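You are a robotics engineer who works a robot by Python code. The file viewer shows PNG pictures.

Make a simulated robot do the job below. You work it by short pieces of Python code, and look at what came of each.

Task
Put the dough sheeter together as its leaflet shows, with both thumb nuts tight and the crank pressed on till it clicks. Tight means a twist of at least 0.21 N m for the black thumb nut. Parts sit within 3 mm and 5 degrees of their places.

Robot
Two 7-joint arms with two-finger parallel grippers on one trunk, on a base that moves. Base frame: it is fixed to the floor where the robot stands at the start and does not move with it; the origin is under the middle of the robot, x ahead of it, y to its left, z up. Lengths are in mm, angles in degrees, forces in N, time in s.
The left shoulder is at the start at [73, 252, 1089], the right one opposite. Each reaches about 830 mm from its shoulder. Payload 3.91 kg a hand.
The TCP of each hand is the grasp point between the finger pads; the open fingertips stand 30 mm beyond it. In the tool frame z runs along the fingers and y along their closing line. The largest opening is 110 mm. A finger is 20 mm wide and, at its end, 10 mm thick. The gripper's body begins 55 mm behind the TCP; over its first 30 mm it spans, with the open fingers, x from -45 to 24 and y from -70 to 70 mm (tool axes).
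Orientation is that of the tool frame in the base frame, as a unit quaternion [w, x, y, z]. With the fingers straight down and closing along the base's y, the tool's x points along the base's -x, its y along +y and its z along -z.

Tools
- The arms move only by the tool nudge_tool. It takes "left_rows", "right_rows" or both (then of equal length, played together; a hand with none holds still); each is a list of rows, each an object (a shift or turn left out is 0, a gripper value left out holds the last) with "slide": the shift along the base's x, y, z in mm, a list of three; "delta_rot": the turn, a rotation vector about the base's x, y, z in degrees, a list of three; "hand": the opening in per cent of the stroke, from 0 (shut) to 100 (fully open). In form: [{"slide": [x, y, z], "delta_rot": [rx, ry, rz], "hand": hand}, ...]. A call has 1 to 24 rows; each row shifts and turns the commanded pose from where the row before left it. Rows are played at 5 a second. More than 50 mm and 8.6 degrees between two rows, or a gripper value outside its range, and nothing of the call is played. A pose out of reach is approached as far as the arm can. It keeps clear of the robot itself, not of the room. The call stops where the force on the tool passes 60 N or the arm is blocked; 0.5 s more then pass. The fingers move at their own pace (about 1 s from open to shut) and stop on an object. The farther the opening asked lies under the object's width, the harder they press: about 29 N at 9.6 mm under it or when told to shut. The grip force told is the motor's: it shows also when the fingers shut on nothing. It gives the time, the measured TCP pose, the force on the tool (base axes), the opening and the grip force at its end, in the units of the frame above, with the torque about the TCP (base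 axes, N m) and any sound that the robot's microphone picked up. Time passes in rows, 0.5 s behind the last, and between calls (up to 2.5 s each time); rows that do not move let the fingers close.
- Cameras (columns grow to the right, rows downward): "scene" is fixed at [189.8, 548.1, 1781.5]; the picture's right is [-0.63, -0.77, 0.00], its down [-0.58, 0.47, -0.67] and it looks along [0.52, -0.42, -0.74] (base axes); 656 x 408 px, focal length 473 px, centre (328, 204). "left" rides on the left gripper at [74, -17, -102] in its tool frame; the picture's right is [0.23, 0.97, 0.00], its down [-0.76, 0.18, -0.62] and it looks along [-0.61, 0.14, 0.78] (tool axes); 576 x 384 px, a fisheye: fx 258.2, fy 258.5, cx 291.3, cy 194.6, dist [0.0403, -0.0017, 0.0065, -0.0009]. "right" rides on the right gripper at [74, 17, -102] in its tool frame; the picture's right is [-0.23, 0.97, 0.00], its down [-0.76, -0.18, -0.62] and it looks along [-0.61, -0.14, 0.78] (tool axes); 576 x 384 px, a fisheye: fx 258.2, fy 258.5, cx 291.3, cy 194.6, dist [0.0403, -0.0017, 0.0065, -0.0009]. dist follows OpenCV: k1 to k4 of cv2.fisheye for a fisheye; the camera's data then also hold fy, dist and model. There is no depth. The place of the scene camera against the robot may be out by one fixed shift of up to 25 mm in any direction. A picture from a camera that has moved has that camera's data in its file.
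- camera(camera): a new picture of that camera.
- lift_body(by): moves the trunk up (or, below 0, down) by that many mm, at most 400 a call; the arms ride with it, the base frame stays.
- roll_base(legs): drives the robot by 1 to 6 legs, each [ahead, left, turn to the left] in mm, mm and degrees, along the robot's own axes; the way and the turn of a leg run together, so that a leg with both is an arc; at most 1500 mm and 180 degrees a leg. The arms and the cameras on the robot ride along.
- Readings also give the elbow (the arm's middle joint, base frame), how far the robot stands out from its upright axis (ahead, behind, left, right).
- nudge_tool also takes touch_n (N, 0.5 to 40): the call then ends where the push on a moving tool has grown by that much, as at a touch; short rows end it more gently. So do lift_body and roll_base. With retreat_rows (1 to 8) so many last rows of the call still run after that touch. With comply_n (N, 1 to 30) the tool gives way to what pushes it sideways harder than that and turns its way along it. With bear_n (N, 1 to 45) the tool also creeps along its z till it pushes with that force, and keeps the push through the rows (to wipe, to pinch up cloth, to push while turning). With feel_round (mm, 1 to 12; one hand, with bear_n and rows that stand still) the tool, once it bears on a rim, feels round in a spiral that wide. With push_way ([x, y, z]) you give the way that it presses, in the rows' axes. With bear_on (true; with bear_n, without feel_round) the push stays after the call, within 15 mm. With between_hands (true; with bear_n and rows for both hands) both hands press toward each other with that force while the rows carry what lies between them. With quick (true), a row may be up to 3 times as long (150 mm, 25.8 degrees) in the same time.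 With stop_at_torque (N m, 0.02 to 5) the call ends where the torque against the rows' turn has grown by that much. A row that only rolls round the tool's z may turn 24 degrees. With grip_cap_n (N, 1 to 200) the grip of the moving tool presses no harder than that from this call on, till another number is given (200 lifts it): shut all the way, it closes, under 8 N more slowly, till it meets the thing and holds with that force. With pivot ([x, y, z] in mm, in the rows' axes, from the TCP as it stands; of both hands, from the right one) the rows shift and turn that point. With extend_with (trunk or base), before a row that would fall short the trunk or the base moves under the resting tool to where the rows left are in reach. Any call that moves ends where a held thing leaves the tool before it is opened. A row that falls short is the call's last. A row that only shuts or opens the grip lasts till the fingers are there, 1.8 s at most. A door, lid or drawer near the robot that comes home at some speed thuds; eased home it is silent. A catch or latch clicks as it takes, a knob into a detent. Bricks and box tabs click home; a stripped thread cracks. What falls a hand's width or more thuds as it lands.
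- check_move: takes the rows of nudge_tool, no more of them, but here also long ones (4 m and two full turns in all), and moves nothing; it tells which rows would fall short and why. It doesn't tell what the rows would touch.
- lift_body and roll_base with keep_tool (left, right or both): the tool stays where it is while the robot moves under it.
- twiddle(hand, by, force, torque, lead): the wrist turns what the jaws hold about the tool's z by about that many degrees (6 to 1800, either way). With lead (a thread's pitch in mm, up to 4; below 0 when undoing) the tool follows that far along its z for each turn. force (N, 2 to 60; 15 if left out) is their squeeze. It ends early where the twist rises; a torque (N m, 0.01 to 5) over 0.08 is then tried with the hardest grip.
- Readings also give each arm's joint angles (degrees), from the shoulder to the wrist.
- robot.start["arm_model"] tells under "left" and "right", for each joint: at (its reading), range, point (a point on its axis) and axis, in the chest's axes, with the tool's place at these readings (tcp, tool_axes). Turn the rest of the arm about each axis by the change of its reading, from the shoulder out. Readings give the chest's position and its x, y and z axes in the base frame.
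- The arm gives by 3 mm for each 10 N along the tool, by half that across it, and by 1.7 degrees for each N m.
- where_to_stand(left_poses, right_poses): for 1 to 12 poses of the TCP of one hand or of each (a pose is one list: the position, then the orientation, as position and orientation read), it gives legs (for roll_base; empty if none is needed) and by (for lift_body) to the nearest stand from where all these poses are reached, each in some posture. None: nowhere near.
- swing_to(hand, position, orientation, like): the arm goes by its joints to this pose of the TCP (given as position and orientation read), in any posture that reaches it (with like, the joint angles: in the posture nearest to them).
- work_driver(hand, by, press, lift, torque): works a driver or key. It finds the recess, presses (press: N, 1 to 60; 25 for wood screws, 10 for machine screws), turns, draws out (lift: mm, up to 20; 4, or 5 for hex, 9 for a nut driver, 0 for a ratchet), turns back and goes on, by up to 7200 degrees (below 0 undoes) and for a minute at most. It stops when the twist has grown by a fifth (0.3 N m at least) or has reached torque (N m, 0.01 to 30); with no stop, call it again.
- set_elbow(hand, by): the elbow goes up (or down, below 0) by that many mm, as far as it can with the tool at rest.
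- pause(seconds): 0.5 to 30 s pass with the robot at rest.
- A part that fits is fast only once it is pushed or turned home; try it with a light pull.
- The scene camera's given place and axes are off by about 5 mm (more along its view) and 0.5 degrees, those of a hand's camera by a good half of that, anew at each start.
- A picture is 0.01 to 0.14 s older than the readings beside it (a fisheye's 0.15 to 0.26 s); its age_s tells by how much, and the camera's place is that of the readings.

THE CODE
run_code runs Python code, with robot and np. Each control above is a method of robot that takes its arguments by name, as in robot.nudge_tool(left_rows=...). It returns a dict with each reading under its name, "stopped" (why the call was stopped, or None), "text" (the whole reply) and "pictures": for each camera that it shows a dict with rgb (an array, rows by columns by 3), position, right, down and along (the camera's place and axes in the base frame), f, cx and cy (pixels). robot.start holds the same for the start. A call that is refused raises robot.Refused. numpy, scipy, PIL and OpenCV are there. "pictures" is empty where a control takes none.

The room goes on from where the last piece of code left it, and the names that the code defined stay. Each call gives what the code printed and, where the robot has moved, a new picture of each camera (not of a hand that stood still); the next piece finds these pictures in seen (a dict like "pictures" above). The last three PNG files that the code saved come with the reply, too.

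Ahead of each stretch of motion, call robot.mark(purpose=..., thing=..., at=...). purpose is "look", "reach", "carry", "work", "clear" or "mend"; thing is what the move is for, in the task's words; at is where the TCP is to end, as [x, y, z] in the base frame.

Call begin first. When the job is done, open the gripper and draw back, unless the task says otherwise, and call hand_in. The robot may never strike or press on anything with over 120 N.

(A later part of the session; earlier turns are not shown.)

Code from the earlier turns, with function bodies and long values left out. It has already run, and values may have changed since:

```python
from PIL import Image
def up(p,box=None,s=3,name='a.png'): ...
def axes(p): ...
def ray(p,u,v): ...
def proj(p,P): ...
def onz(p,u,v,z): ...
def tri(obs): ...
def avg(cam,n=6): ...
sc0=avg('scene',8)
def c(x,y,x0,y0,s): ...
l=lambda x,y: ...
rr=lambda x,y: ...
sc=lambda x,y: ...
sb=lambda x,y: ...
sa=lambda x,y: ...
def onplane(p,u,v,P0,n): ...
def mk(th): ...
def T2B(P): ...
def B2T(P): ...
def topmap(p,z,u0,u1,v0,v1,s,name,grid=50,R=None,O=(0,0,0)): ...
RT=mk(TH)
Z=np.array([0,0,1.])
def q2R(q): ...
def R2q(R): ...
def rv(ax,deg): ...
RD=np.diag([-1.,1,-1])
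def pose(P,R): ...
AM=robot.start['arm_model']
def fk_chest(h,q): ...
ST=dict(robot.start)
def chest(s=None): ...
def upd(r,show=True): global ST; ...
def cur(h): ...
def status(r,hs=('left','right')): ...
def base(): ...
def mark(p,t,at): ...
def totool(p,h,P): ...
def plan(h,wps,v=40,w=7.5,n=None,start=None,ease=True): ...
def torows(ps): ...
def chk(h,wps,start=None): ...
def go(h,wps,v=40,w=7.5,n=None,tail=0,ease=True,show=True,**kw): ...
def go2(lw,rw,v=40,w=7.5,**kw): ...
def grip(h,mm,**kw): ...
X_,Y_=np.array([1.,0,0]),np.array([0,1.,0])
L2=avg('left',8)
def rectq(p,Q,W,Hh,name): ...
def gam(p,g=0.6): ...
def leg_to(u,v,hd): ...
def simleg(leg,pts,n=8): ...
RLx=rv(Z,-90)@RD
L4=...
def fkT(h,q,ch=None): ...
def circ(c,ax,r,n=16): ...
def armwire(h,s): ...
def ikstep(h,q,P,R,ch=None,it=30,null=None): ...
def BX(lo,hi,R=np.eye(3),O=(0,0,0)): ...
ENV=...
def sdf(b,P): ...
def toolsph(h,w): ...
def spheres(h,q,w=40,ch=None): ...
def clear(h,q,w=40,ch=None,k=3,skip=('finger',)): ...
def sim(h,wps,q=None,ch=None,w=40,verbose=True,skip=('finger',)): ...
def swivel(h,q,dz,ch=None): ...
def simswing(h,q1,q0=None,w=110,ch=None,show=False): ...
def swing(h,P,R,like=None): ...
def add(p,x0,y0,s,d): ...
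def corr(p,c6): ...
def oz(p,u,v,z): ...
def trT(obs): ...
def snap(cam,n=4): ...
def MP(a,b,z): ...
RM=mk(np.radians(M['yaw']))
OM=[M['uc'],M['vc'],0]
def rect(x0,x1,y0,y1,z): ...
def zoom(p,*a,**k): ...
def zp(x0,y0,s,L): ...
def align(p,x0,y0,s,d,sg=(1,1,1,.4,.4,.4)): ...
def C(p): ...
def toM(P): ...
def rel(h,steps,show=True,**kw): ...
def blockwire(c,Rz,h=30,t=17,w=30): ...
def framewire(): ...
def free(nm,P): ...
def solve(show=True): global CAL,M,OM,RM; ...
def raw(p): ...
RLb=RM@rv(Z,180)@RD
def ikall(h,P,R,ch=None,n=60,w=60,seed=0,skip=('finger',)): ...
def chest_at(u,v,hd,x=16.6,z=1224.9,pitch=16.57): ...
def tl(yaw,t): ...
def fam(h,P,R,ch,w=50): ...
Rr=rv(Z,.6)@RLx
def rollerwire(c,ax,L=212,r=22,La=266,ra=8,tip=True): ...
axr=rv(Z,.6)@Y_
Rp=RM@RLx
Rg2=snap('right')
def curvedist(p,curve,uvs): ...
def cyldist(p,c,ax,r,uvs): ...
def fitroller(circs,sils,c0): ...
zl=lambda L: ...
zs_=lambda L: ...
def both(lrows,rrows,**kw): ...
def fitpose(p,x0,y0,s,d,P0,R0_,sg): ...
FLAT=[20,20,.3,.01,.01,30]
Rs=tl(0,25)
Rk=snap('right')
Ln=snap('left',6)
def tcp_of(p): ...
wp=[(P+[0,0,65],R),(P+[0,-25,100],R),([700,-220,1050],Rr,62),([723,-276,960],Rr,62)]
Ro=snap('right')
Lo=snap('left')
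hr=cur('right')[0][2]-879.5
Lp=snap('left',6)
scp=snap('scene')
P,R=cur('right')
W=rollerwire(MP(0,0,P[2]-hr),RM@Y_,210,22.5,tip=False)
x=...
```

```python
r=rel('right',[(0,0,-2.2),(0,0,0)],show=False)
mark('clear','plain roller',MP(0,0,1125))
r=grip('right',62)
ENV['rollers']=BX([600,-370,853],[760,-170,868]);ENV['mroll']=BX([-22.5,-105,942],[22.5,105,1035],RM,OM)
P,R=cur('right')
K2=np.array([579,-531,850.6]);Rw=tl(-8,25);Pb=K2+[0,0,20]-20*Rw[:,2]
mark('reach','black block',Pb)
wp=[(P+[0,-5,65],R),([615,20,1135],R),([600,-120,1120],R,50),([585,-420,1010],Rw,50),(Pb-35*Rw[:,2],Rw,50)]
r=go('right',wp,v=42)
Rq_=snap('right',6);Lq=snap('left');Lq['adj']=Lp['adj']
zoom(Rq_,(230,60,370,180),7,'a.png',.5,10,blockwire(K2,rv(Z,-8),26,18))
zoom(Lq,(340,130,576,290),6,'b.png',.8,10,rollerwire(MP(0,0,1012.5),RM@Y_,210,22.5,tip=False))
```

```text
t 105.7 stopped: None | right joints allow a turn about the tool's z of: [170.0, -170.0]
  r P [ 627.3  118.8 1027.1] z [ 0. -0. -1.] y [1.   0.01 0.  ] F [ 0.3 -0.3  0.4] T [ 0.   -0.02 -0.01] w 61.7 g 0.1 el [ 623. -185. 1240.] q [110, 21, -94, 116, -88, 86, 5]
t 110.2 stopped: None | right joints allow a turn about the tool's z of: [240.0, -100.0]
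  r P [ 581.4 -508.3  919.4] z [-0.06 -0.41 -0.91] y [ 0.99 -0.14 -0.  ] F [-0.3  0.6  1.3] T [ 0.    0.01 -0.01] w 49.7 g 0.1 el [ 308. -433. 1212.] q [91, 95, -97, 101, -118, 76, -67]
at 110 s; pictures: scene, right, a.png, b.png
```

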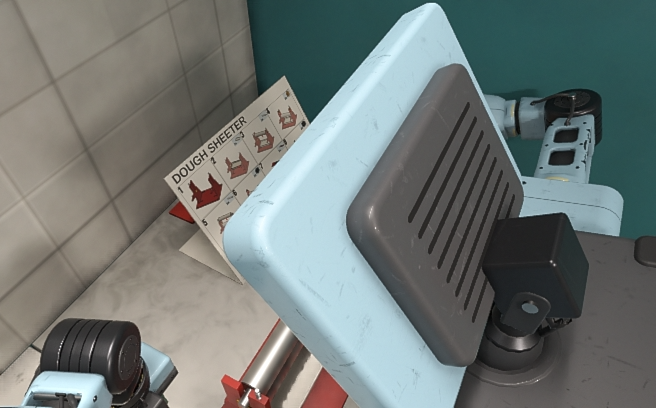

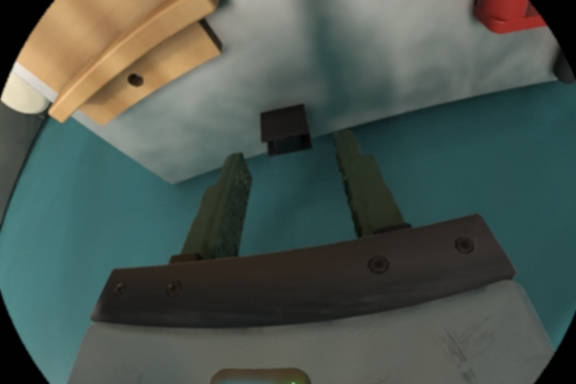

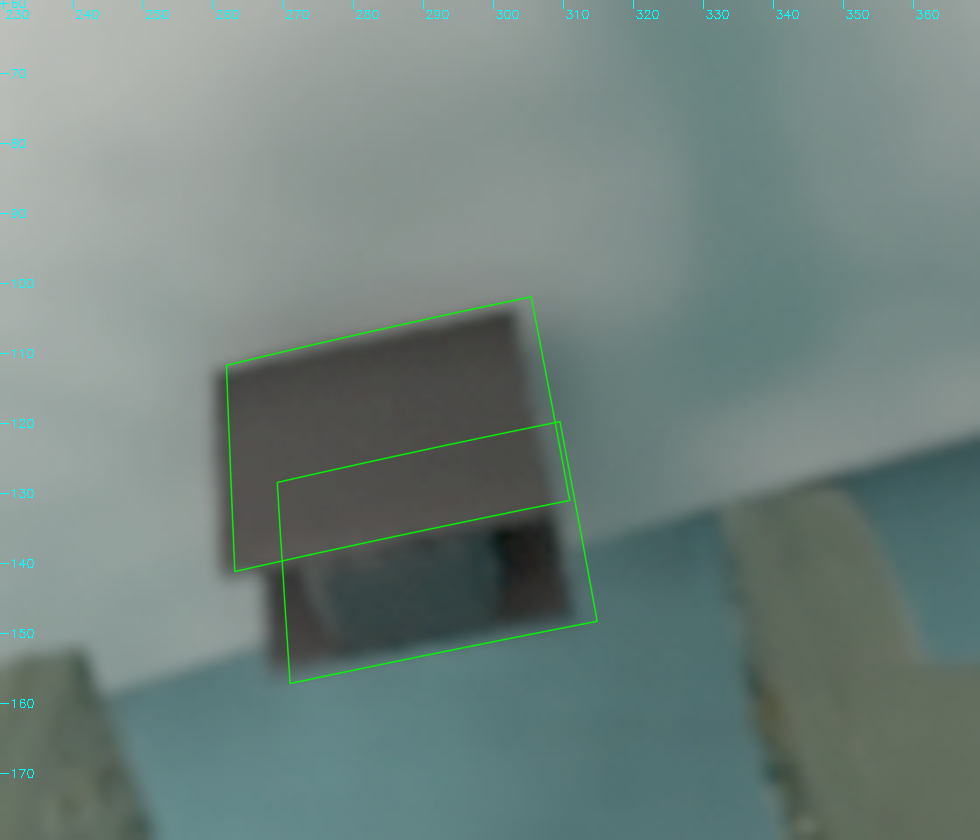

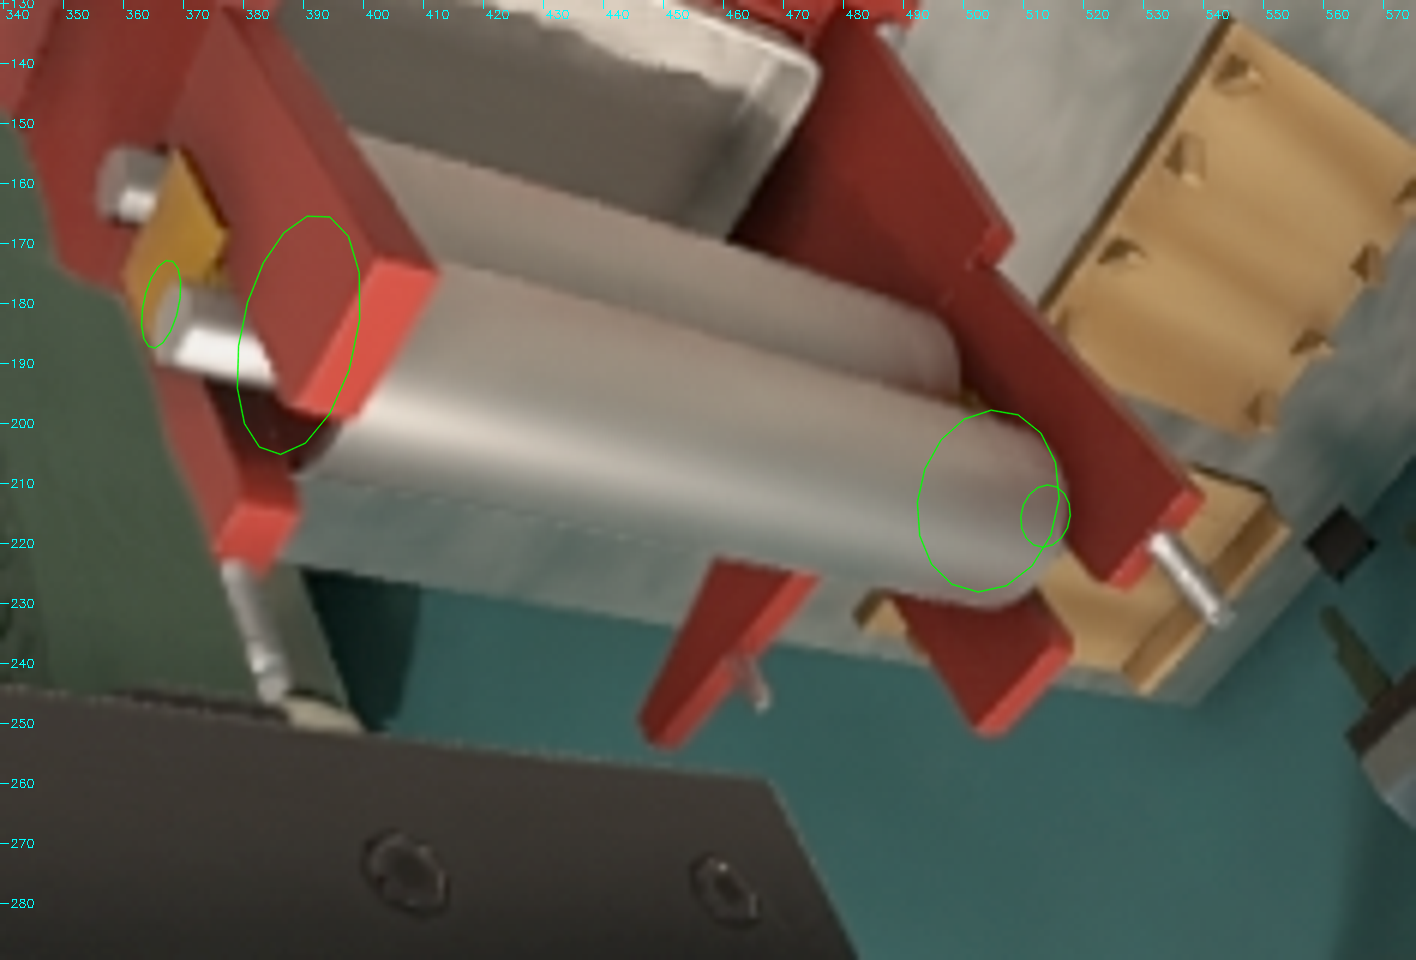

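```python
def sync(p):
    h=p['cam'];P,R=tcp_of(p);ST[h+'_position']=list(T2B(P));ST[h+'_orientation']=R2q(RT@R)
_snap=snap
def snap(cam,n=4):
    p=_snap(cam,n)
    if cam!='scene': sync(p);p['P'],p['R']=cur(cam)
    return p
def samepose(p,ref): 
    q=dict(ref);q['rgb']=p['rgb'];return q
zoom(samepose(Lq,Lp),(340,130,576,290),6,'a.png',.8,10,rollerwire(MP(0,0,1012.5),RM@Y_,210,22.5,tip=False)+rollerwire(MP(0,0,964.5),RM@Y_,210,22.5,tip=False))
sync(Rq_)
K2,K2R=fitpose(Rq_,230,60,7,{(-15,9,0):(214,371),(15,9,0):(516,311),(-15,9,26):(223,577),(15,9,26):(553,514),(-15,-9,26):(271,674),(15,-9,26):(577,615)},K2,rv(Z,-8),FLAT)
Rw=K2R@tl(0,25);Pb=K2+[0,0,19]-20*Rw[:,2]
r=go('right',[(Pb,Rw,46)],v=14)
r=grip('right',0)
P,R=cur('right');inh=(K2-Pb)@Rw
Bs=np.array([525,-347,859.]);Ps=Bs-Rs@inh
if 27<ST['right_gripper_width']<32:
  mark('carry','black block',Ps)
  r=go('right',[(P+[0,12,45],R),(Ps+[10,-25,42],Rs),(Ps+[0,0,9],Rs)],v=28)
  r=rel('right',[(0,0,-3)]*2+[(0,0,-2)]*6,touch_n=4)
  P,R=cur('right');print(P+R@inh)
  if r['stopped']:
    r=rel('right',[(0,0,-.7,50),(0,0,0,50),(0,0,0,50)],show=False)
    mark('reach','black block',Bs+[0,0,48])
    r=go('right',[(P+[0,8,35],rv(X_,5)@R,50),(Bs+[0,-2,74],RLb,40)],v=25,w=8.2)
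    Rl_=snap('right',6)
    zoom(Rl_,(230,70,350,190),8,'b.png',.5,10,blockwire(Bs,np.eye(3),26,18))
```

```text
fit [ 577.3 -531.4  850.3] rot [ 0.  -0.  -1.3] rms 0.85
t 111.4 stopped: None | right joints allow a turn about the tool's z of: [230.0, -100.0]
  r P [ 576.5 -521.8  887.6] z [-0.07 -0.42 -0.9 ] y [ 0.99 -0.17  0.01] F [0.5 0.7 0.8] T [-0.01  0.04  0.01] w 45.6 g 0.1 el [ 319. -433. 1209.] q [88, 93, -100, 97, -119, 70, -65]
t 112.3 stopped: None | right joints allow a turn about the tool's z of: [230.0, -100.0]
  r P [ 576.5 -521.8  887.5] z [-0.07 -0.42 -0.9 ] y [ 0.99 -0.17  0.  ] F [-0.2 -0.4  0. ] T [ 0.01 -0.01  0.01] w 29.1 g 29.1 el [ 319. -433. 1209.] q [88, 93, -100, 97, -119, 70, -65]
t 114.7 stopped: None | right joints allow a turn about the tool's z of: [210.0, -130.0]
  r P [ 526.3 -339.   904.6] z [-0.   -0.42 -0.91] y [ 1. -0. -0.] F [ 0.6 -0.1 -0.9] T [-0.02  0.01 -0.05] w 29.1 g 29.4 el [ 309. -433. 1213.] q [86, 94, -101, 134, -130, 85, -41]
t 116.2 stopped: stopped in row 5 (right hand): the force on the tool changed by as much as was asked; the commanded pose now lies on the row's line, as far along as the tool got | right joints allow a turn about the tool's z of: [210.0, -130.0] / stopped in row 5 (right hand): the force on the tool changed by as much as was asked; the commanded pose now lies on the row's line, as far along as the tool got
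  r P [ 526.2 -339.1  898.6] z [-0.   -0.42 -0.91] y [ 1. -0. -0.] F [-0.   0.4  0.4] T [ 0.02 -0.03  0.  ] w 29.1 g 28.7 el [ 312. -434. 1207.] q [85, 94, -102, 134, -131, 84, -40]
[ 526.1  -347.52  861.47]
t 120.4 stopped: None | right joints allow a turn about the tool's z of: [150.0, -190.0]
  r P [ 525.7 -348.6  933. ] z [ 0.  0. -1.] y [ 0.01 -1.    0.  ] F [-0.3 -0.1  0.3] T [ 0.01  0.01 -0.03] w 40.3 g 0.1 el [ 243. -427. 1226.] q [95, 106, -99, 126, -100, 71, 21]
at 120 s; pictures: scene, right, a.png, b.png
```

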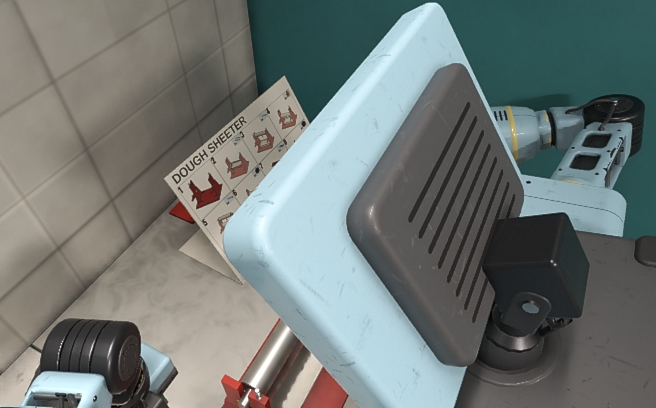

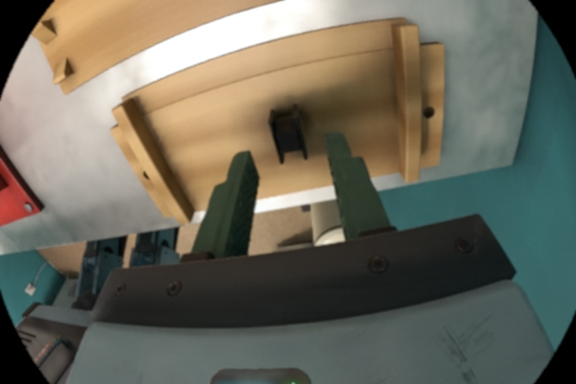

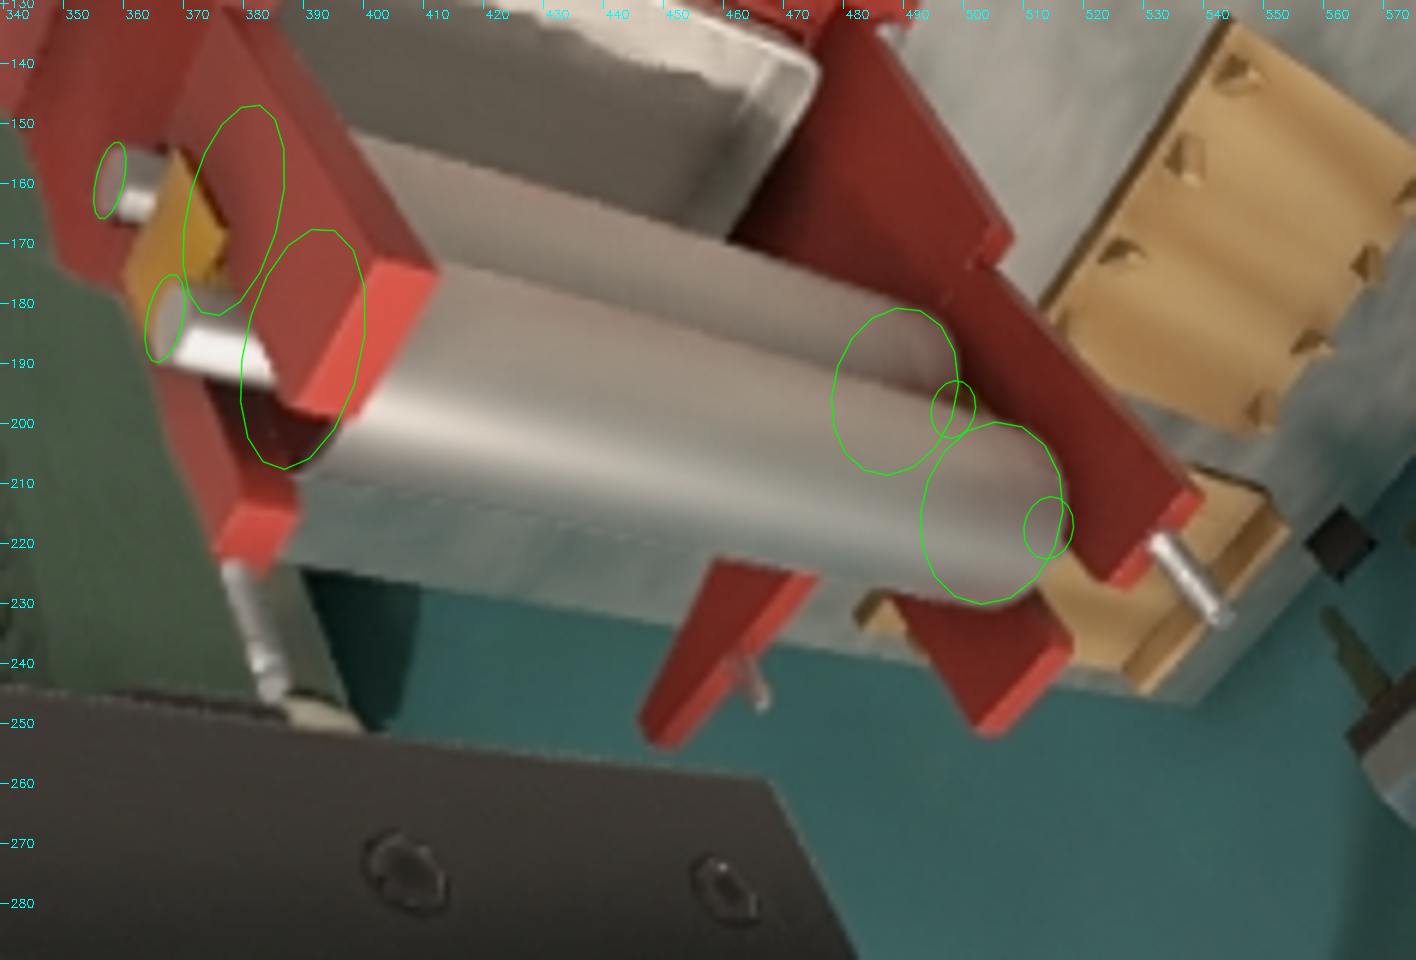

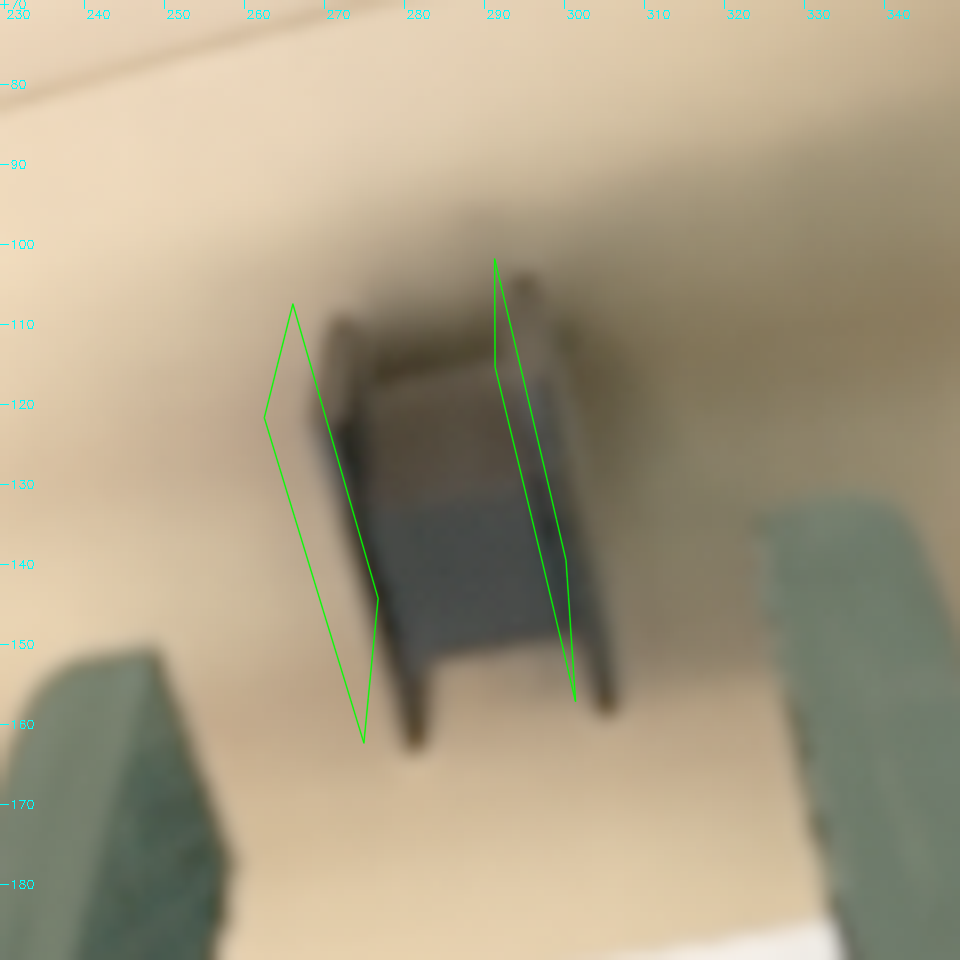

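```python
Bq,BqR=fitpose(Rl_,230,70,8,{(15,9,0):(328,317),(15,-9,0):(540,272),(15,9,26):(309,420),(15,-9,26):(555,365),(-15,9,26):(403,754),(-15,-9,26):(623,715)},np.r_[Bs[:2],860],np.eye(3),FLAT)
Rq=BqR@rv(Z,180)@RD
r=go('right',[(Bq+[0,0,46.5],Rq,32)],v=11)
r=grip('right',0)
P,R=cur('right');hb=47
if 16<ST['right_gripper_width']<20:
  mark('carry','black block',MP(0,-117,1068))
  r=go('right',[(P+[0,10,50],R),([585,-120,1100],RLb),(MP(-8,-124,1118),RLb),(MP(.5,-118,1107),RLb)],v=38)
Rn=snap('right',6);Ln=samepose(snap('left',6),Lp)
P,R=cur('right');W=framewire()+blockwire(P-[0,0,hb],RM,26,18)
a=zoom(Rn,(240,60,340,210),7,None,.5,10,W);b=zoom(Rn,(240,60,340,210),7,None,.5,10);Image.fromarray(np.hstack([b,a])).save('a.png')
a=zoom(Ln,(485,195,565,275),9,None,.6,10,W);b=zoom(Ln,(485,195,565,275),9,None,.6,10);Image.fromarray(np.hstack([b,a])).save('b.png')
```

```text
fit [ 523.9 -350.6  860.1] rot [ 0.   0.  -0.4] rms 0.74
t 121.7 stopped: None | right joints allow a turn about the tool's z of: [150.0, -190.0]
  r P [ 525.  -347.8  906.4] z [ 0.  0. -1.] y [-0.01 -1.    0.  ] F [ 0.3 -0.3 -0.4] T [-0.    0.02  0.01] w 32.2 g 0.1 el [ 256. -432. 1223.] q [93, 104, -102, 124, -102, 67, 23]
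t 122.2 stopped: None | right joints allow a turn about the tool's z of: [150.0, -190.0]
  r P [ 525.  -347.8  906.3] z [ 0.  0. -1.] y [-0.01 -1.    0.  ] F [ 0.6 -0.5  0.7] T [0.   0.   0.02] w 17.5 g 28.9 el [ 256. -432. 1223.] q [93, 104, -102, 124, -102, 67, 23]
t 125.4 stopped: None | right joints allow a turn about the tool's z of: [90.0, -260.0]
  r P [ 628.2    2.8 1108.3] z [-0.  0. -1.] y [ 0. -1. -0.] F [ 0.4  0.6 -0.5] T [ 0.02 -0.02  0.02] w 17.5 g 28.9 el [ 575. -299. 1251.] q [114, 42, -82, 126, -78, 97, 85]
at 125 s; pictures: scene, right, a.png, b.png
```

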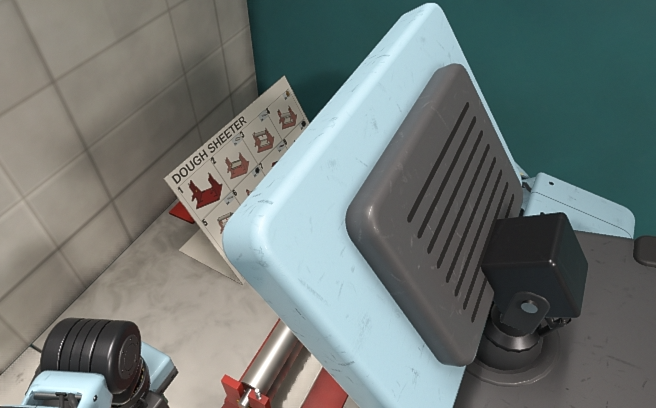

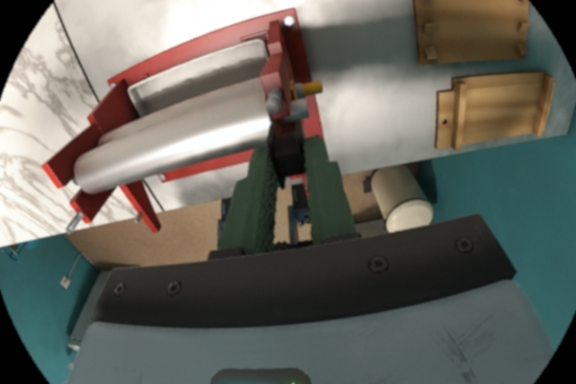

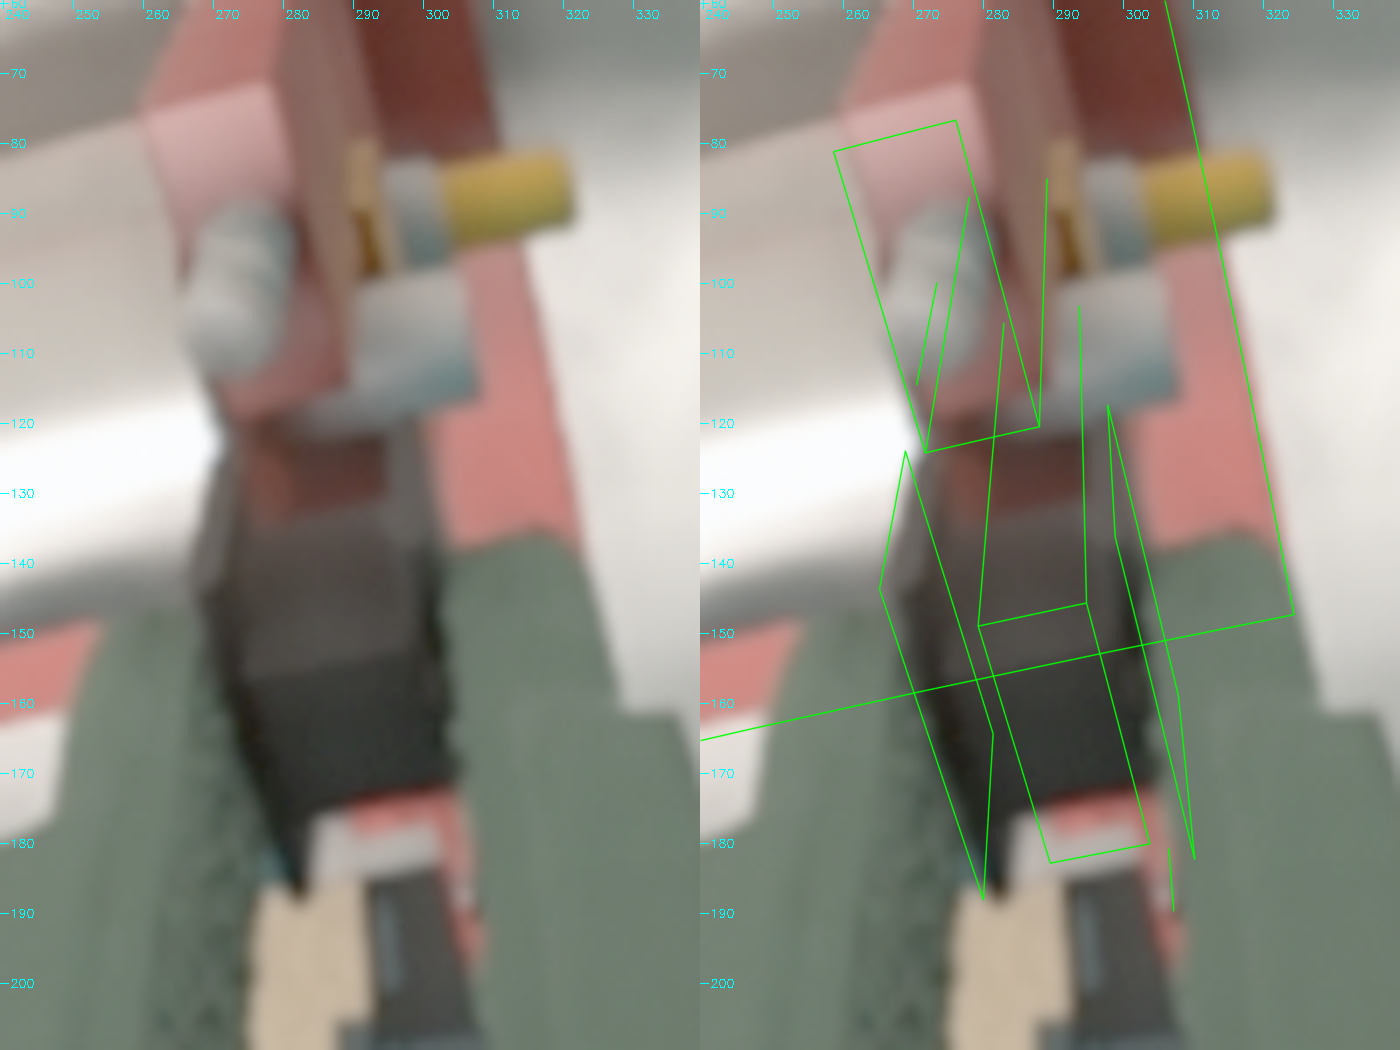

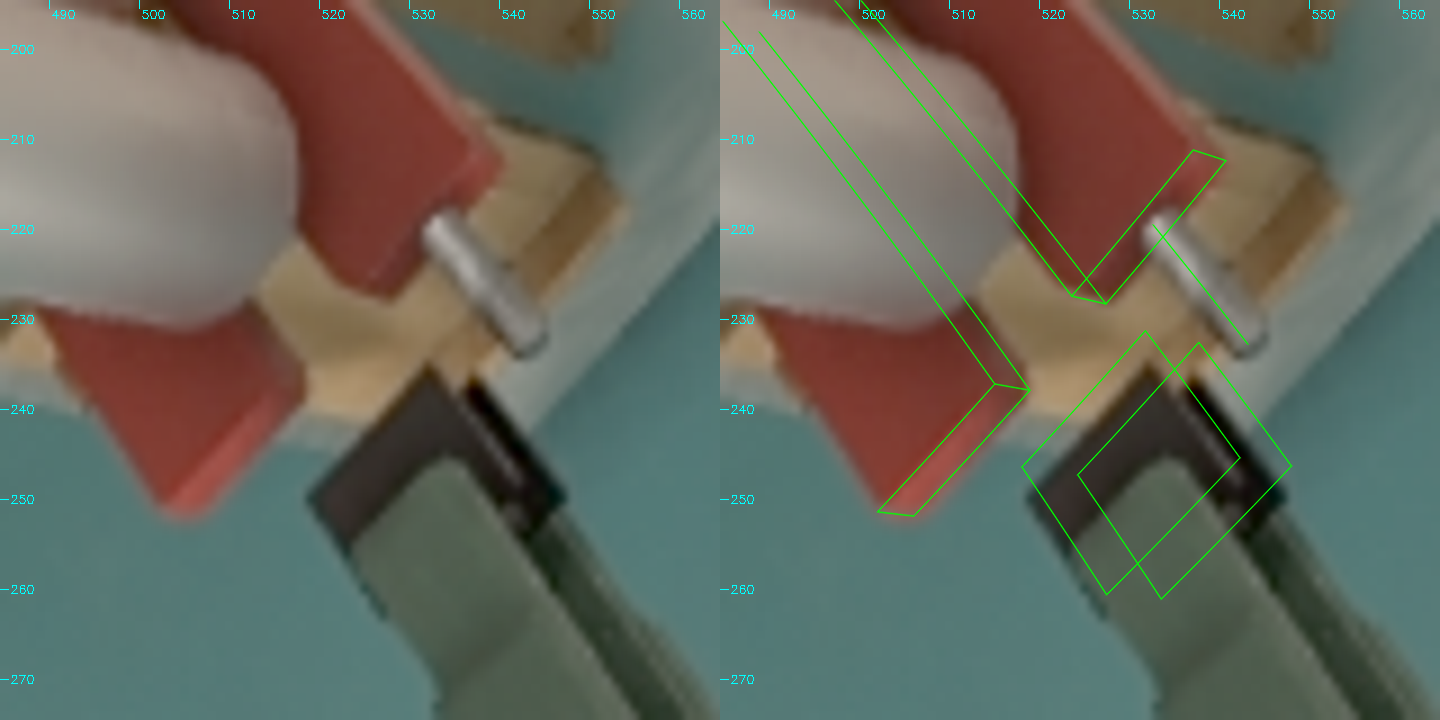

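```python
Bp,BR=fitpose(Rn,240,60,7,{(15,9,0):(216,440),(15,-9,0):(424,403),(15,9,26):(189,590),(15,-9,26):(441,538),(-15,9,26):(289,908)},P-[0,0,43.5],RM,[3,3,.5,.5,.5,1])
Sp,SR=fitpose(Rn,240,60,7,{(40,5.8,0):(136,113),(40,-5.8,0):(272,82),(9.7,5.8,0):(232,422),(9.7,-5.8,0):(352,392),(25.8,0,26):(232,343)},MP(0,-117,1047.7),RM,[5,5,.5,.01,.01,.5])
d=Sp-Bp;print(d)
a=zoom(Ln,(485,195,565,275),9,'b.png',.6,10,framewire()+blockwire(MP(0,-117,1047.7)-d,RM,26,18))
r=rel('right',[(d[0]/2,d[1]/2,-4,None,(0,0,.3))]*2+[(0,0,-3)]*10+[(0,0,-2)]*6,touch_n=6)
print(cur('right')[0]-P+Bp)
```

```text
fit [ 629.3   -1.3 1064.8] rot [ 0.  -0.2 -1.1] rms 0.36
fit [ 630.     2.5 1047.7] rot [ 0.  0. -0.] rms 0.32
[  0.78   3.85 -17.04]
t 129.0 stopped: stopped in row 16 (right hand): the force on the tool changed by as much as was asked; the commanded pose now lies on the row's line, as far along as the tool got | right joints allow a turn about the tool's z of: [90.0, -250.0] / stopped in row 16 (right hand): the force on the tool changed by as much as was asked; the commanded pose now lies on the row's line, as far along as the tool got
  r P [ 628.3    4.4 1066.7] z [-0. -0. -1.] y [ 0.02 -1.    0.  ] F [-1.8 -0.6  1. ] T [-0.04  0.03  0.  ] w 17.5 g 29.1 el [ 577. -297. 1228.] q [109, 42, -84, 127, -84, 95, 85]
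[ 629.92    2.95 1023.33]
at 129 s; pictures: scene, right, b.png
```

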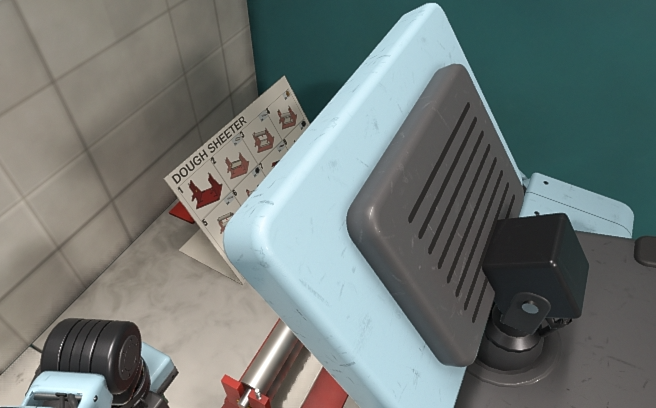

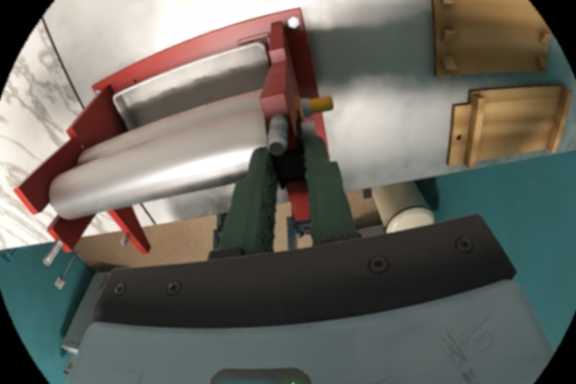

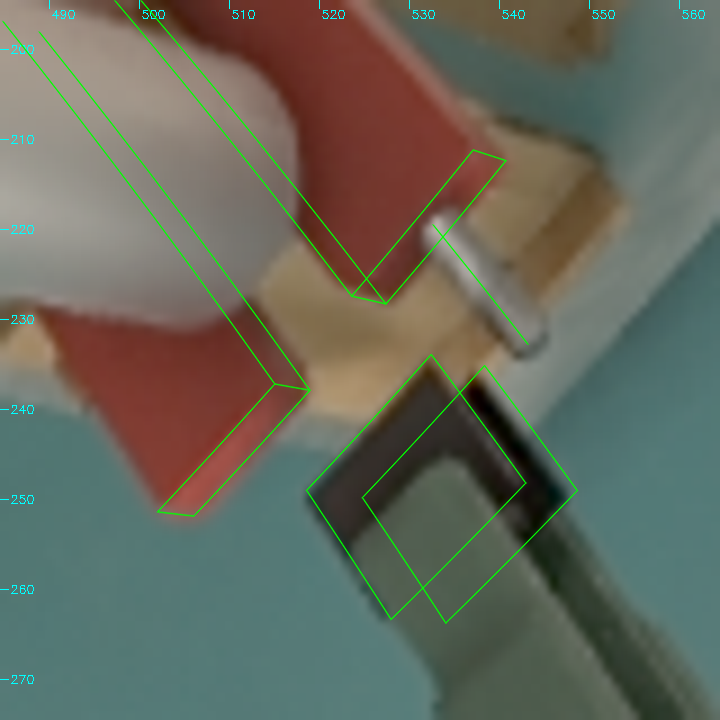

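```python
mark('clear','black block',MP(0,-125,1115))
r=grip('right',32)
sa=lambda x,y:(sc0,*c(x,y,150,60,5))
BL=oz(*sa(465,1125),851);BRr=oz(*sa(926,568),851);print(BL,BRr,oz(L2,*c(1156,46,0,0,2.5),851),oz(L2,*c(361,82,0,0,2.5),851),oz(L4,229,85,852))
n=(BL-BRr)/np.linalg.norm(BL-BRr)
def opl(p,u,v,P0,n): return B2T(onplane(C(p),u,v,T2B(P0),T2B(n)))
TL=opl(*sa(68,594),BL,n);TR=opl(*sa(672,76),BRr,n);print(TL,TR,np.degrees(np.arctan2(-n[0],n[1])),np.linalg.norm(TL-BL))
print('flap',oz(*sa(146,950),852),oz(L4,*c(975,319,0,0,2.6),852),'gusset foot',oz(L4,*c(422,120,300,135,10),853),oz(L4,*c(655,325,0,0,2.6),853))
G=oz(L4,*c(422,120,300,135,10),853)
print('gusset edge',[opl(L4,*c(x_,y_,300,135,10),G,n) for x_,y_ in[(420,185),(270,540),(72,1000)]])
print('bridge bottom',[oz(L4,*c(x_,y_,300,135,10),851) for x_,y_ in[(640,157),(1033,260),(310,480)]])
print('bridge top',[oz(L4,*c(x_,y_,300,135,10),859) for x_,y_ in[(640,195),(1033,300),(450,682),(228,642),(657,258),(745,495)]],oz(*sa(96,765),859))
print('handle foot',[oz(L4,*c(x_,y_,300,135,10),859) for x_,y_ in[(600,417),(665,432),(400,578)]],'wall',[oz(L4,*c(x_,y_,300,135,10),851) for x_,y_ in[(1190,235),(1060,330),(600,615),(290,805)]])
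K1,K1R=fitpose(L2,50,0,10,{(-15,9,0):(762,592),(15,9,0):(886,678),(15,9,26):(835,783),(-15,-9,26):(675,727),(15,-9,26):(795,808),(-15,-9,0):(725,620)},np.array([862,-515,850.6]),rv(Z,25),FLAT)
zoom(sc0,(315,130,385,185),14,'a.png',.5,10,blockwire(K1,K1R,26,18))
zoom(Rk,(460,130,576,210),10,'b.png',.5,10,blockwire(K1,K1R,26,18))
```

```text
t 129.6 stopped: None | right joints allow a turn about the tool's z of: [90.0, -250.0]
  r P [ 628.9    6.2 1066.3] z [-0.01  0.   -1.  ] y [ 0.02 -1.   -0.  ] F [-0.8 -0.1 -0.1] T [-0.    0.02  0.01] w 32.8 g 0.0 el [ 577. -297. 1228.] q [109, 41, -84, 127, -84, 95, 85]
[827.75  -7.87 851.  ] [ 807.18 -431.08  851.  ] [827.21  -6.1  851.  ] [ 805.9  -434.09  851.  ] [824.59 -10.5  852.  ]
[ 981.22  -15.32 1114.3 ] [ 957.93 -438.4  1117.38] -2.781640237929569 304.85306069318284
flap [1020.01  -17.7   852.  ] [1016.62  -15.83  852.  ] gusset foot [1001.38  -97.9   853.  ] [857.55 -91.89 853.  ]
gusset edge [array([1001.76,  -97.92,  864.51]), array([982.38, -96.98, 927.71]), array([960.94, -95.94, 998.75])]
bridge bottom [array([1038.51,  -95.79,  851.  ]), array([1113.66,  -94.64,  851.  ]), array([1040.26, -263.31,  851.  ])]
bridge top [array([1037.77,  -93.82,  859.  ]), array([1112.92,  -93.93,  859.  ]), array([1114.76, -361.69,  859.  ]), array([1054.25, -363.74,  859.  ]), array([1050.2 , -112.87,  859.  ]), array([1114.72, -201.62,  859.  ])] [1114.38  -95.2   859.  ]
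handle foot [array([1071.4 , -180.28,  859.  ]), array([1085.48, -180.34,  859.  ]), array([1073.19, -291.56,  859.  ])] wall [array([1131.05,  -72.73,  851.  ]), array([1133.76, -115.67,  851.  ]), array([1133.4 , -311.18,  851.  ]), array([1134.83, -549.7 ,  851.  ])]
fit [ 860.9 -519.4  850.6] rot [ 0.  -0.  -9.6] rms 0.57
at 130 s; pictures: scene, right, a.png, b.png
```

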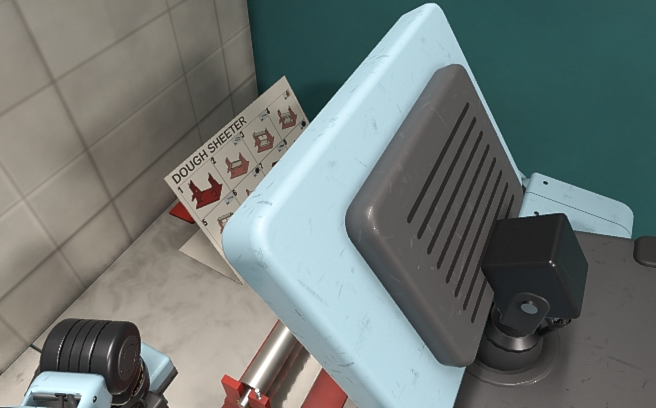

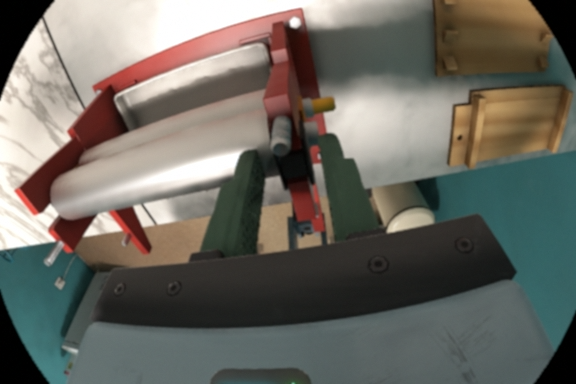

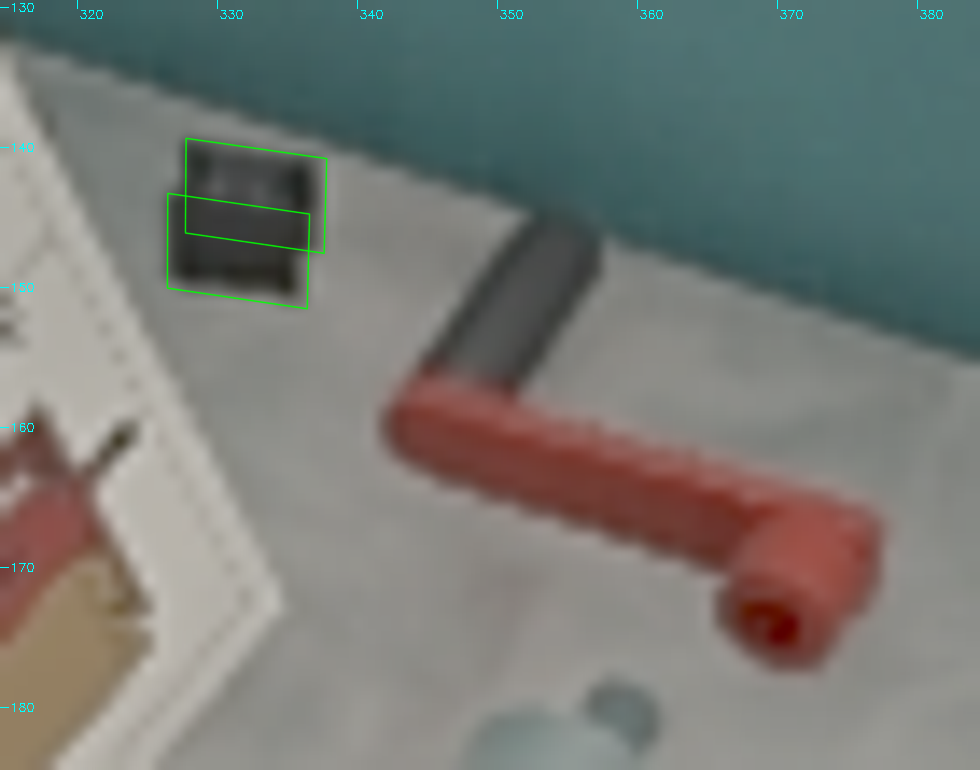

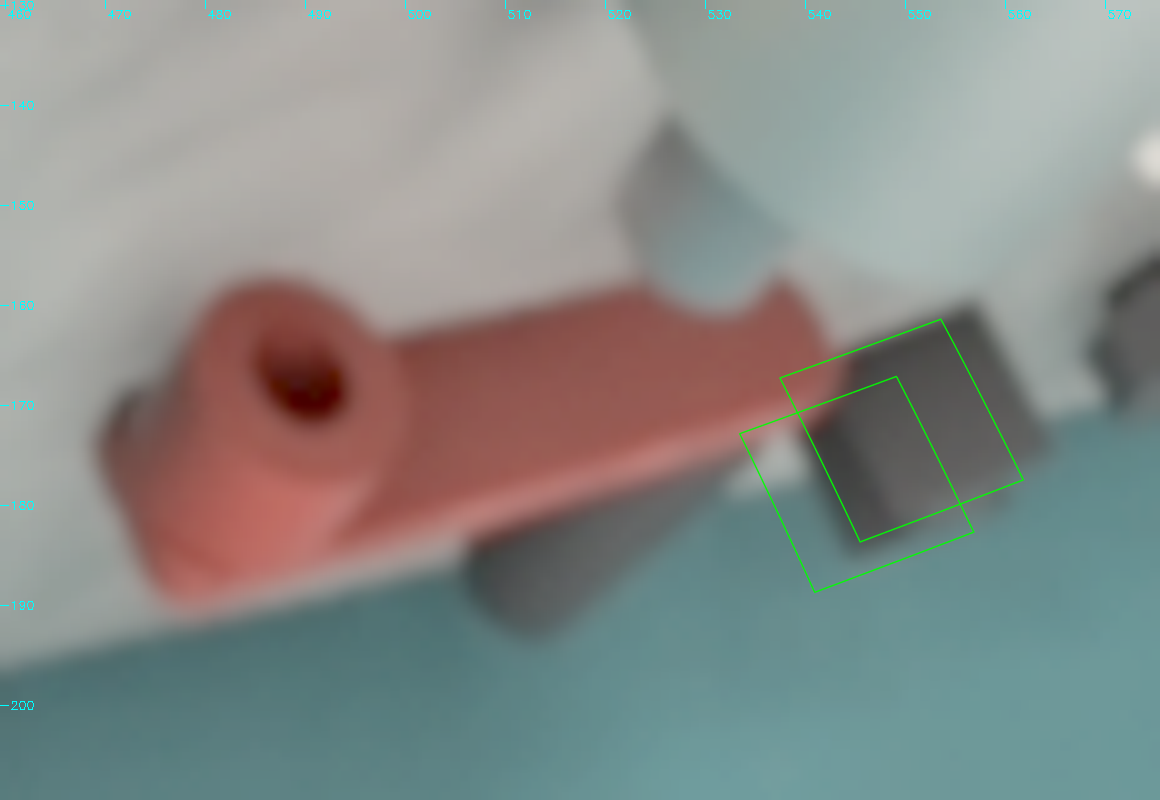

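```python
print('dark thing',oz(Rk,574,163,860))
Ry=rv(Z,-2.8);LO=[827,-8,851]
ENV['leaf']=BX([-2,-425,0],[2,0,306],Ry@rv(Y_,30),LO);ENV['back']=BX([1134,-700,0],[1300,1000,2500]);ENV['table']=BX([437,-560,810],[1134,1000,851])
for k in('leafsup','leafsup2'):ENV.pop(k,None)
for i,b in enumerate((-81,-343)):
    ENV[f'gus{i}']=BX([-45,b-2,0],[0,b+2,190],Ry@rv(Y_,-17),np.array(LO)+Ry@[182,0,0])
ENV['crank']=BX([695,-550,851],[810,-445,877])
K1=np.array([863,-518,850.6]);res=[]
for yaw in(15,22):
  for th in(8,12,16,20,24):
    for ph in(0,8,15,22):
        Rw=rv(Z,yaw)@rv(Y_,-ph)@rv(X_,-th)@RLx;Pb=K1+[0,0,19]-20*Rw[:,2]
        q,e=ikstep('right',[88,54,-87,40,-107,61,-120],Pb,Rw,it=60)
        res.append((clear('right',q,46,None,3),yaw,th,ph,round(e),q.round().astype(int).tolist()))
for x_ in sorted(res,reverse=True)[:16]: print(x_)
```

```text
dark thing [ 916.01 -507.13  860.  ]
([(15, 'box', 'side'), (17, 'body', 'leaf'), (26, 'body', 'crank')], 22, 24, 22, 0, [83, 60, -81, 48, -102, 42, -114])
([(14, 'box', 'side'), (21, 'body', 'leaf'), (29, 'body', 'crank')], 15, 20, 22, 0, [84, 58, -80, 44, -101, 46, -111])
([(14, 'body', 'leaf'), (20, 'box', 'side'), (53, 'body', 'crank')], 15, 8, 8, 33, [89, 44, -79, 16, -92, 67, -133])
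([(14, 'body', 'leaf'), (20, 'box', 'side'), (26, 'body', 'crank')], 15, 24, 22, 0, [84, 59, -83, 48, -108, 44, -102])
([(14, 'body', 'leaf'), (17, 'box', 'side'), (38, 'body', 'crank')], 15, 20, 15, 0, [87, 52, -82, 36, -102, 52, -115])
([(13, 'box', 'side'), (15, 'body', 'leaf'), (38, 'body', 'crank')], 22, 20, 15, 0, [86, 53, -80, 36, -98, 51, -125])
([(13, 'body', 'leaf'), (19, 'box', 'side'), (50, 'body', 'crank')], 15, 12, 8, 22, [90, 43, -81, 16, -94, 64, -131])
([(12, 'body', 'leaf'), (19, 'box', 'side'), (53, 'body', 'crank')], 22, 8, 8, 34, [89, 44, -79, 16, -91, 67, -141])
([(11, 'body', 'leaf'), (17, 'box', 'side'), (50, 'body', 'crank')], 22, 12, 8, 21, [89, 44, -80, 16, -92, 63, -139])
([(10, 'box', 'side'), (26, 'body', 'leaf'), (44, 'body', 'crank')], 15, 8, 15, 18, [88, 45, -76, 16, -88, 62, -137])
([(10, 'box', 'side'), (21, 'body', 'leaf'), (44, 'body', 'crank')], 22, 8, 15, 22, [87, 46, -75, 17, -87, 63, -145])
([(10, 'box', 'side'), (21, 'body', 'leaf'), (41, 'body', 'crank')], 15, 16, 15, 0, [87, 49, -79, 27, -96, 55, -124])
([(10, 'body', 'leaf'), (15, 'box', 'side'), (48, 'body', 'crank')], 22, 16, 8, 9, [90, 43, -83, 16, -94, 59, -137])
([(9, 'box', 'side'), (23, 'body', 'leaf'), (29, 'body', 'crank')], 22, 20, 22, 0, [83, 58, -78, 42, -95, 45, -123])
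([(9, 'body', 'leaf'), (18, 'box', 'side'), (48, 'body', 'crank')], 15, 16, 8, 10, [90, 42, -84, 16, -96, 60, -128])
([(9, 'body', 'leaf'), (18, 'box', 'side'), (35, 'body', 'crank')], 22, 24, 15, 0, [86, 56, -83, 42, -105, 49, -116])
at 130 s; pictures: none, as the robot has not moved
```

```python
o=B2T(Rg2['position']);d1=B2T(ray(C(Rg2),128,218));d2=B2T(ray(C(Rg2),40,57));print(o,d1,d2)
for u_ in (300,280,260,240): print(u_,o+d1*(u_-o[0])/d1[0],o+d2*(u_-o[0])/d2[0])
zoom(Rg2,(0,0,240,384),3.2,'a.png',.6,20);zoom(Rl_,(0,180,240,384),5,'b.png',.6,20)
print(ST['chest position'],ST['chest axes'],ST['trunk travel left (down, up)'])
import time
t0=time.time()
def best(h,P,R,ch,w,seeds,skip=('finger',)):
    out=[]
    for q0 in seeds:
        q,e=ikstep(h,q0,np.array(P,float),R,ch,40)
        if e<.5: out.append((clear(h,q,w,ch,3,skip),q))
    return max(out,key=lambda t:(t[0][0][0],t[0][1][0])) if out else None
def inreach(h,P,R,ch):
    S=B2T(ch[1]@np.array(AM[h]['point'][1])+ch[0]);return np.linalg.norm(P-190*R[:,2]-S)<628
res=[]
for st in[(370,0,-30),(350,50,-45),(330,-30,-45),(370,80,-20),(320,50,-60)]:
  for ch,nm in((chest_at(*st),'hi'),(chest_at(*st,55,1099,30.5),'lo')):
    for th in(35,50,62):
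      for ph in(0,8,16):
        for yaw in(0,8):
          for vg in(-228,-195):
            Rw=rv(Z,yaw)@rv(Y_,-ph)@rv(X_,-th)@RLx;Pb=np.array([1078,vg,872])-22*Rw[:,2]
            if not inreach('left',Pb,Rw,ch): continue
            b=best('left',Pb,Rw,ch,30,[[90,60,-90,40,90,-50,-90]])
            if b: res.append((b[0],st,nm,th,ph,yaw,vg,b[1].round().astype(int).tolist()))
print(len(res),time.time()-t0)
for x_ in sorted(res,reverse=True)[:14]: print(x_)
```

```text
[ 640.1   194.26 1194.9 ] [-0.69 -0.43 -0.58] [-0.74  0.18 -0.65]
300 [300.   -17.76 908.83] [300.   278.64 897.62]
280 [280.   -30.23 892.01] [280.   283.6  880.14]
260 [260.   -42.7  875.19] [260.   288.56 862.65]
240 [240.   -55.17 858.36] [240.   293.52 845.17]
[203.9, 256.4, 1221.2] [[0.8773, 0.3791, -0.2944], [-0.3967, 0.918, -0.0001], [0.2702, 0.1168, 0.9557]] [-470.0, 44.0]
285 0.692852258682251
([(9, 'fore', 'leaf'), (10, 'body', 'back'), (11, 'body', 'gus0')], (350, 50, -45), 'hi', 50, 8, 8, -195, [79, 47, -81, 62, 106, -25, -45])
([(6, 'body', 'back'), (14, 'fore', 'leaf'), (15, 'body', 'gus0')], (350, 50, -45), 'hi', 50, 16, 0, -195, [77, 46, -78, 61, 110, -26, -63])
([(6, 'body', 'back'), (10, 'fore', 'leaf'), (15, 'body', 'gus0')], (320, 50, -60), 'hi', 50, 16, 0, -195, [67, 69, -75, 70, 127, -20, -72])
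([(5, 'fore', 'leaf'), (10, 'body', 'back'), (11, 'body', 'gus0')], (320, 50, -60), 'hi', 50, 8, 8, -195, [70, 70, -78, 71, 121, -19, -54])
([(5, 'fore', 'leaf'), (6, 'body', 'back'), (15, 'body', 'gus0')], (370, 0, -30), 'hi', 50, 16, 0, -195, [80, 29, -76, 51, 110, -33, -71])
([(5, 'fore', 'leaf'), (6, 'body', 'back'), (15, 'body', 'gus0')], (330, -30, -45), 'hi', 50, 16, 0, -195, [73, 56, -75, 65, 121, -28, -75])
([(1, 'body', 'gus0'), (4, 'fore', 'leaf'), (16, 'cam', 'table')], (350, 50, -45), 'hi', 50, 16, 8, -195, [81, 48, -87, 67, 90, -18, -32])
([(1, 'body', 'back'), (17, 'fore', 'leaf'), (22, 'body', 'gus0')], (350, 50, -45), 'hi', 50, 0, 8, -195, [78, 45, -76, 56, 116, -33, -52])
([(1, 'body', 'back'), (15, 'fore', 'leaf'), (21, 'body', 'gus0')], (320, 50, -60), 'hi', 50, 0, 8, -195, [68, 68, -74, 66, 131, -27, -59])
([(1, 'body', 'back'), (10, 'fore', 'leaf'), (21, 'body', 'gus0')], (330, -30, -45), 'hi', 50, 0, 8, -195, [74, 54, -74, 60, 124, -35, -61])
([(1, 'body', 'back'), (9, 'fore', 'leaf'), (22, 'body', 'gus0')], (370, 0, -30), 'hi', 50, 0, 8, -195, [81, 26, -75, 44, 115, -40, -59])
([(0, 'fore', 'leaf'), (10, 'body', 'back'), (11, 'body', 'gus0')], (370, 0, -30), 'hi', 50, 8, 8, -195, [81, 29, -78, 52, 107, -32, -55])
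([(0, 'fore', 'leaf'), (10, 'body', 'back'), (11, 'body', 'gus0')], (330, -30, -45), 'hi', 50, 8, 8, -195, [75, 57, -77, 66, 117, -27, -58])
([(0, 'fore', 'leaf'), (1, 'body', 'gus0'), (16, 'cam', 'table')], (370, 0, -30), 'hi', 50, 16, 8, -195, [81, 32, -82, 59, 96, -24, -48])
at 130 s; pictures: a.png, b.png
```

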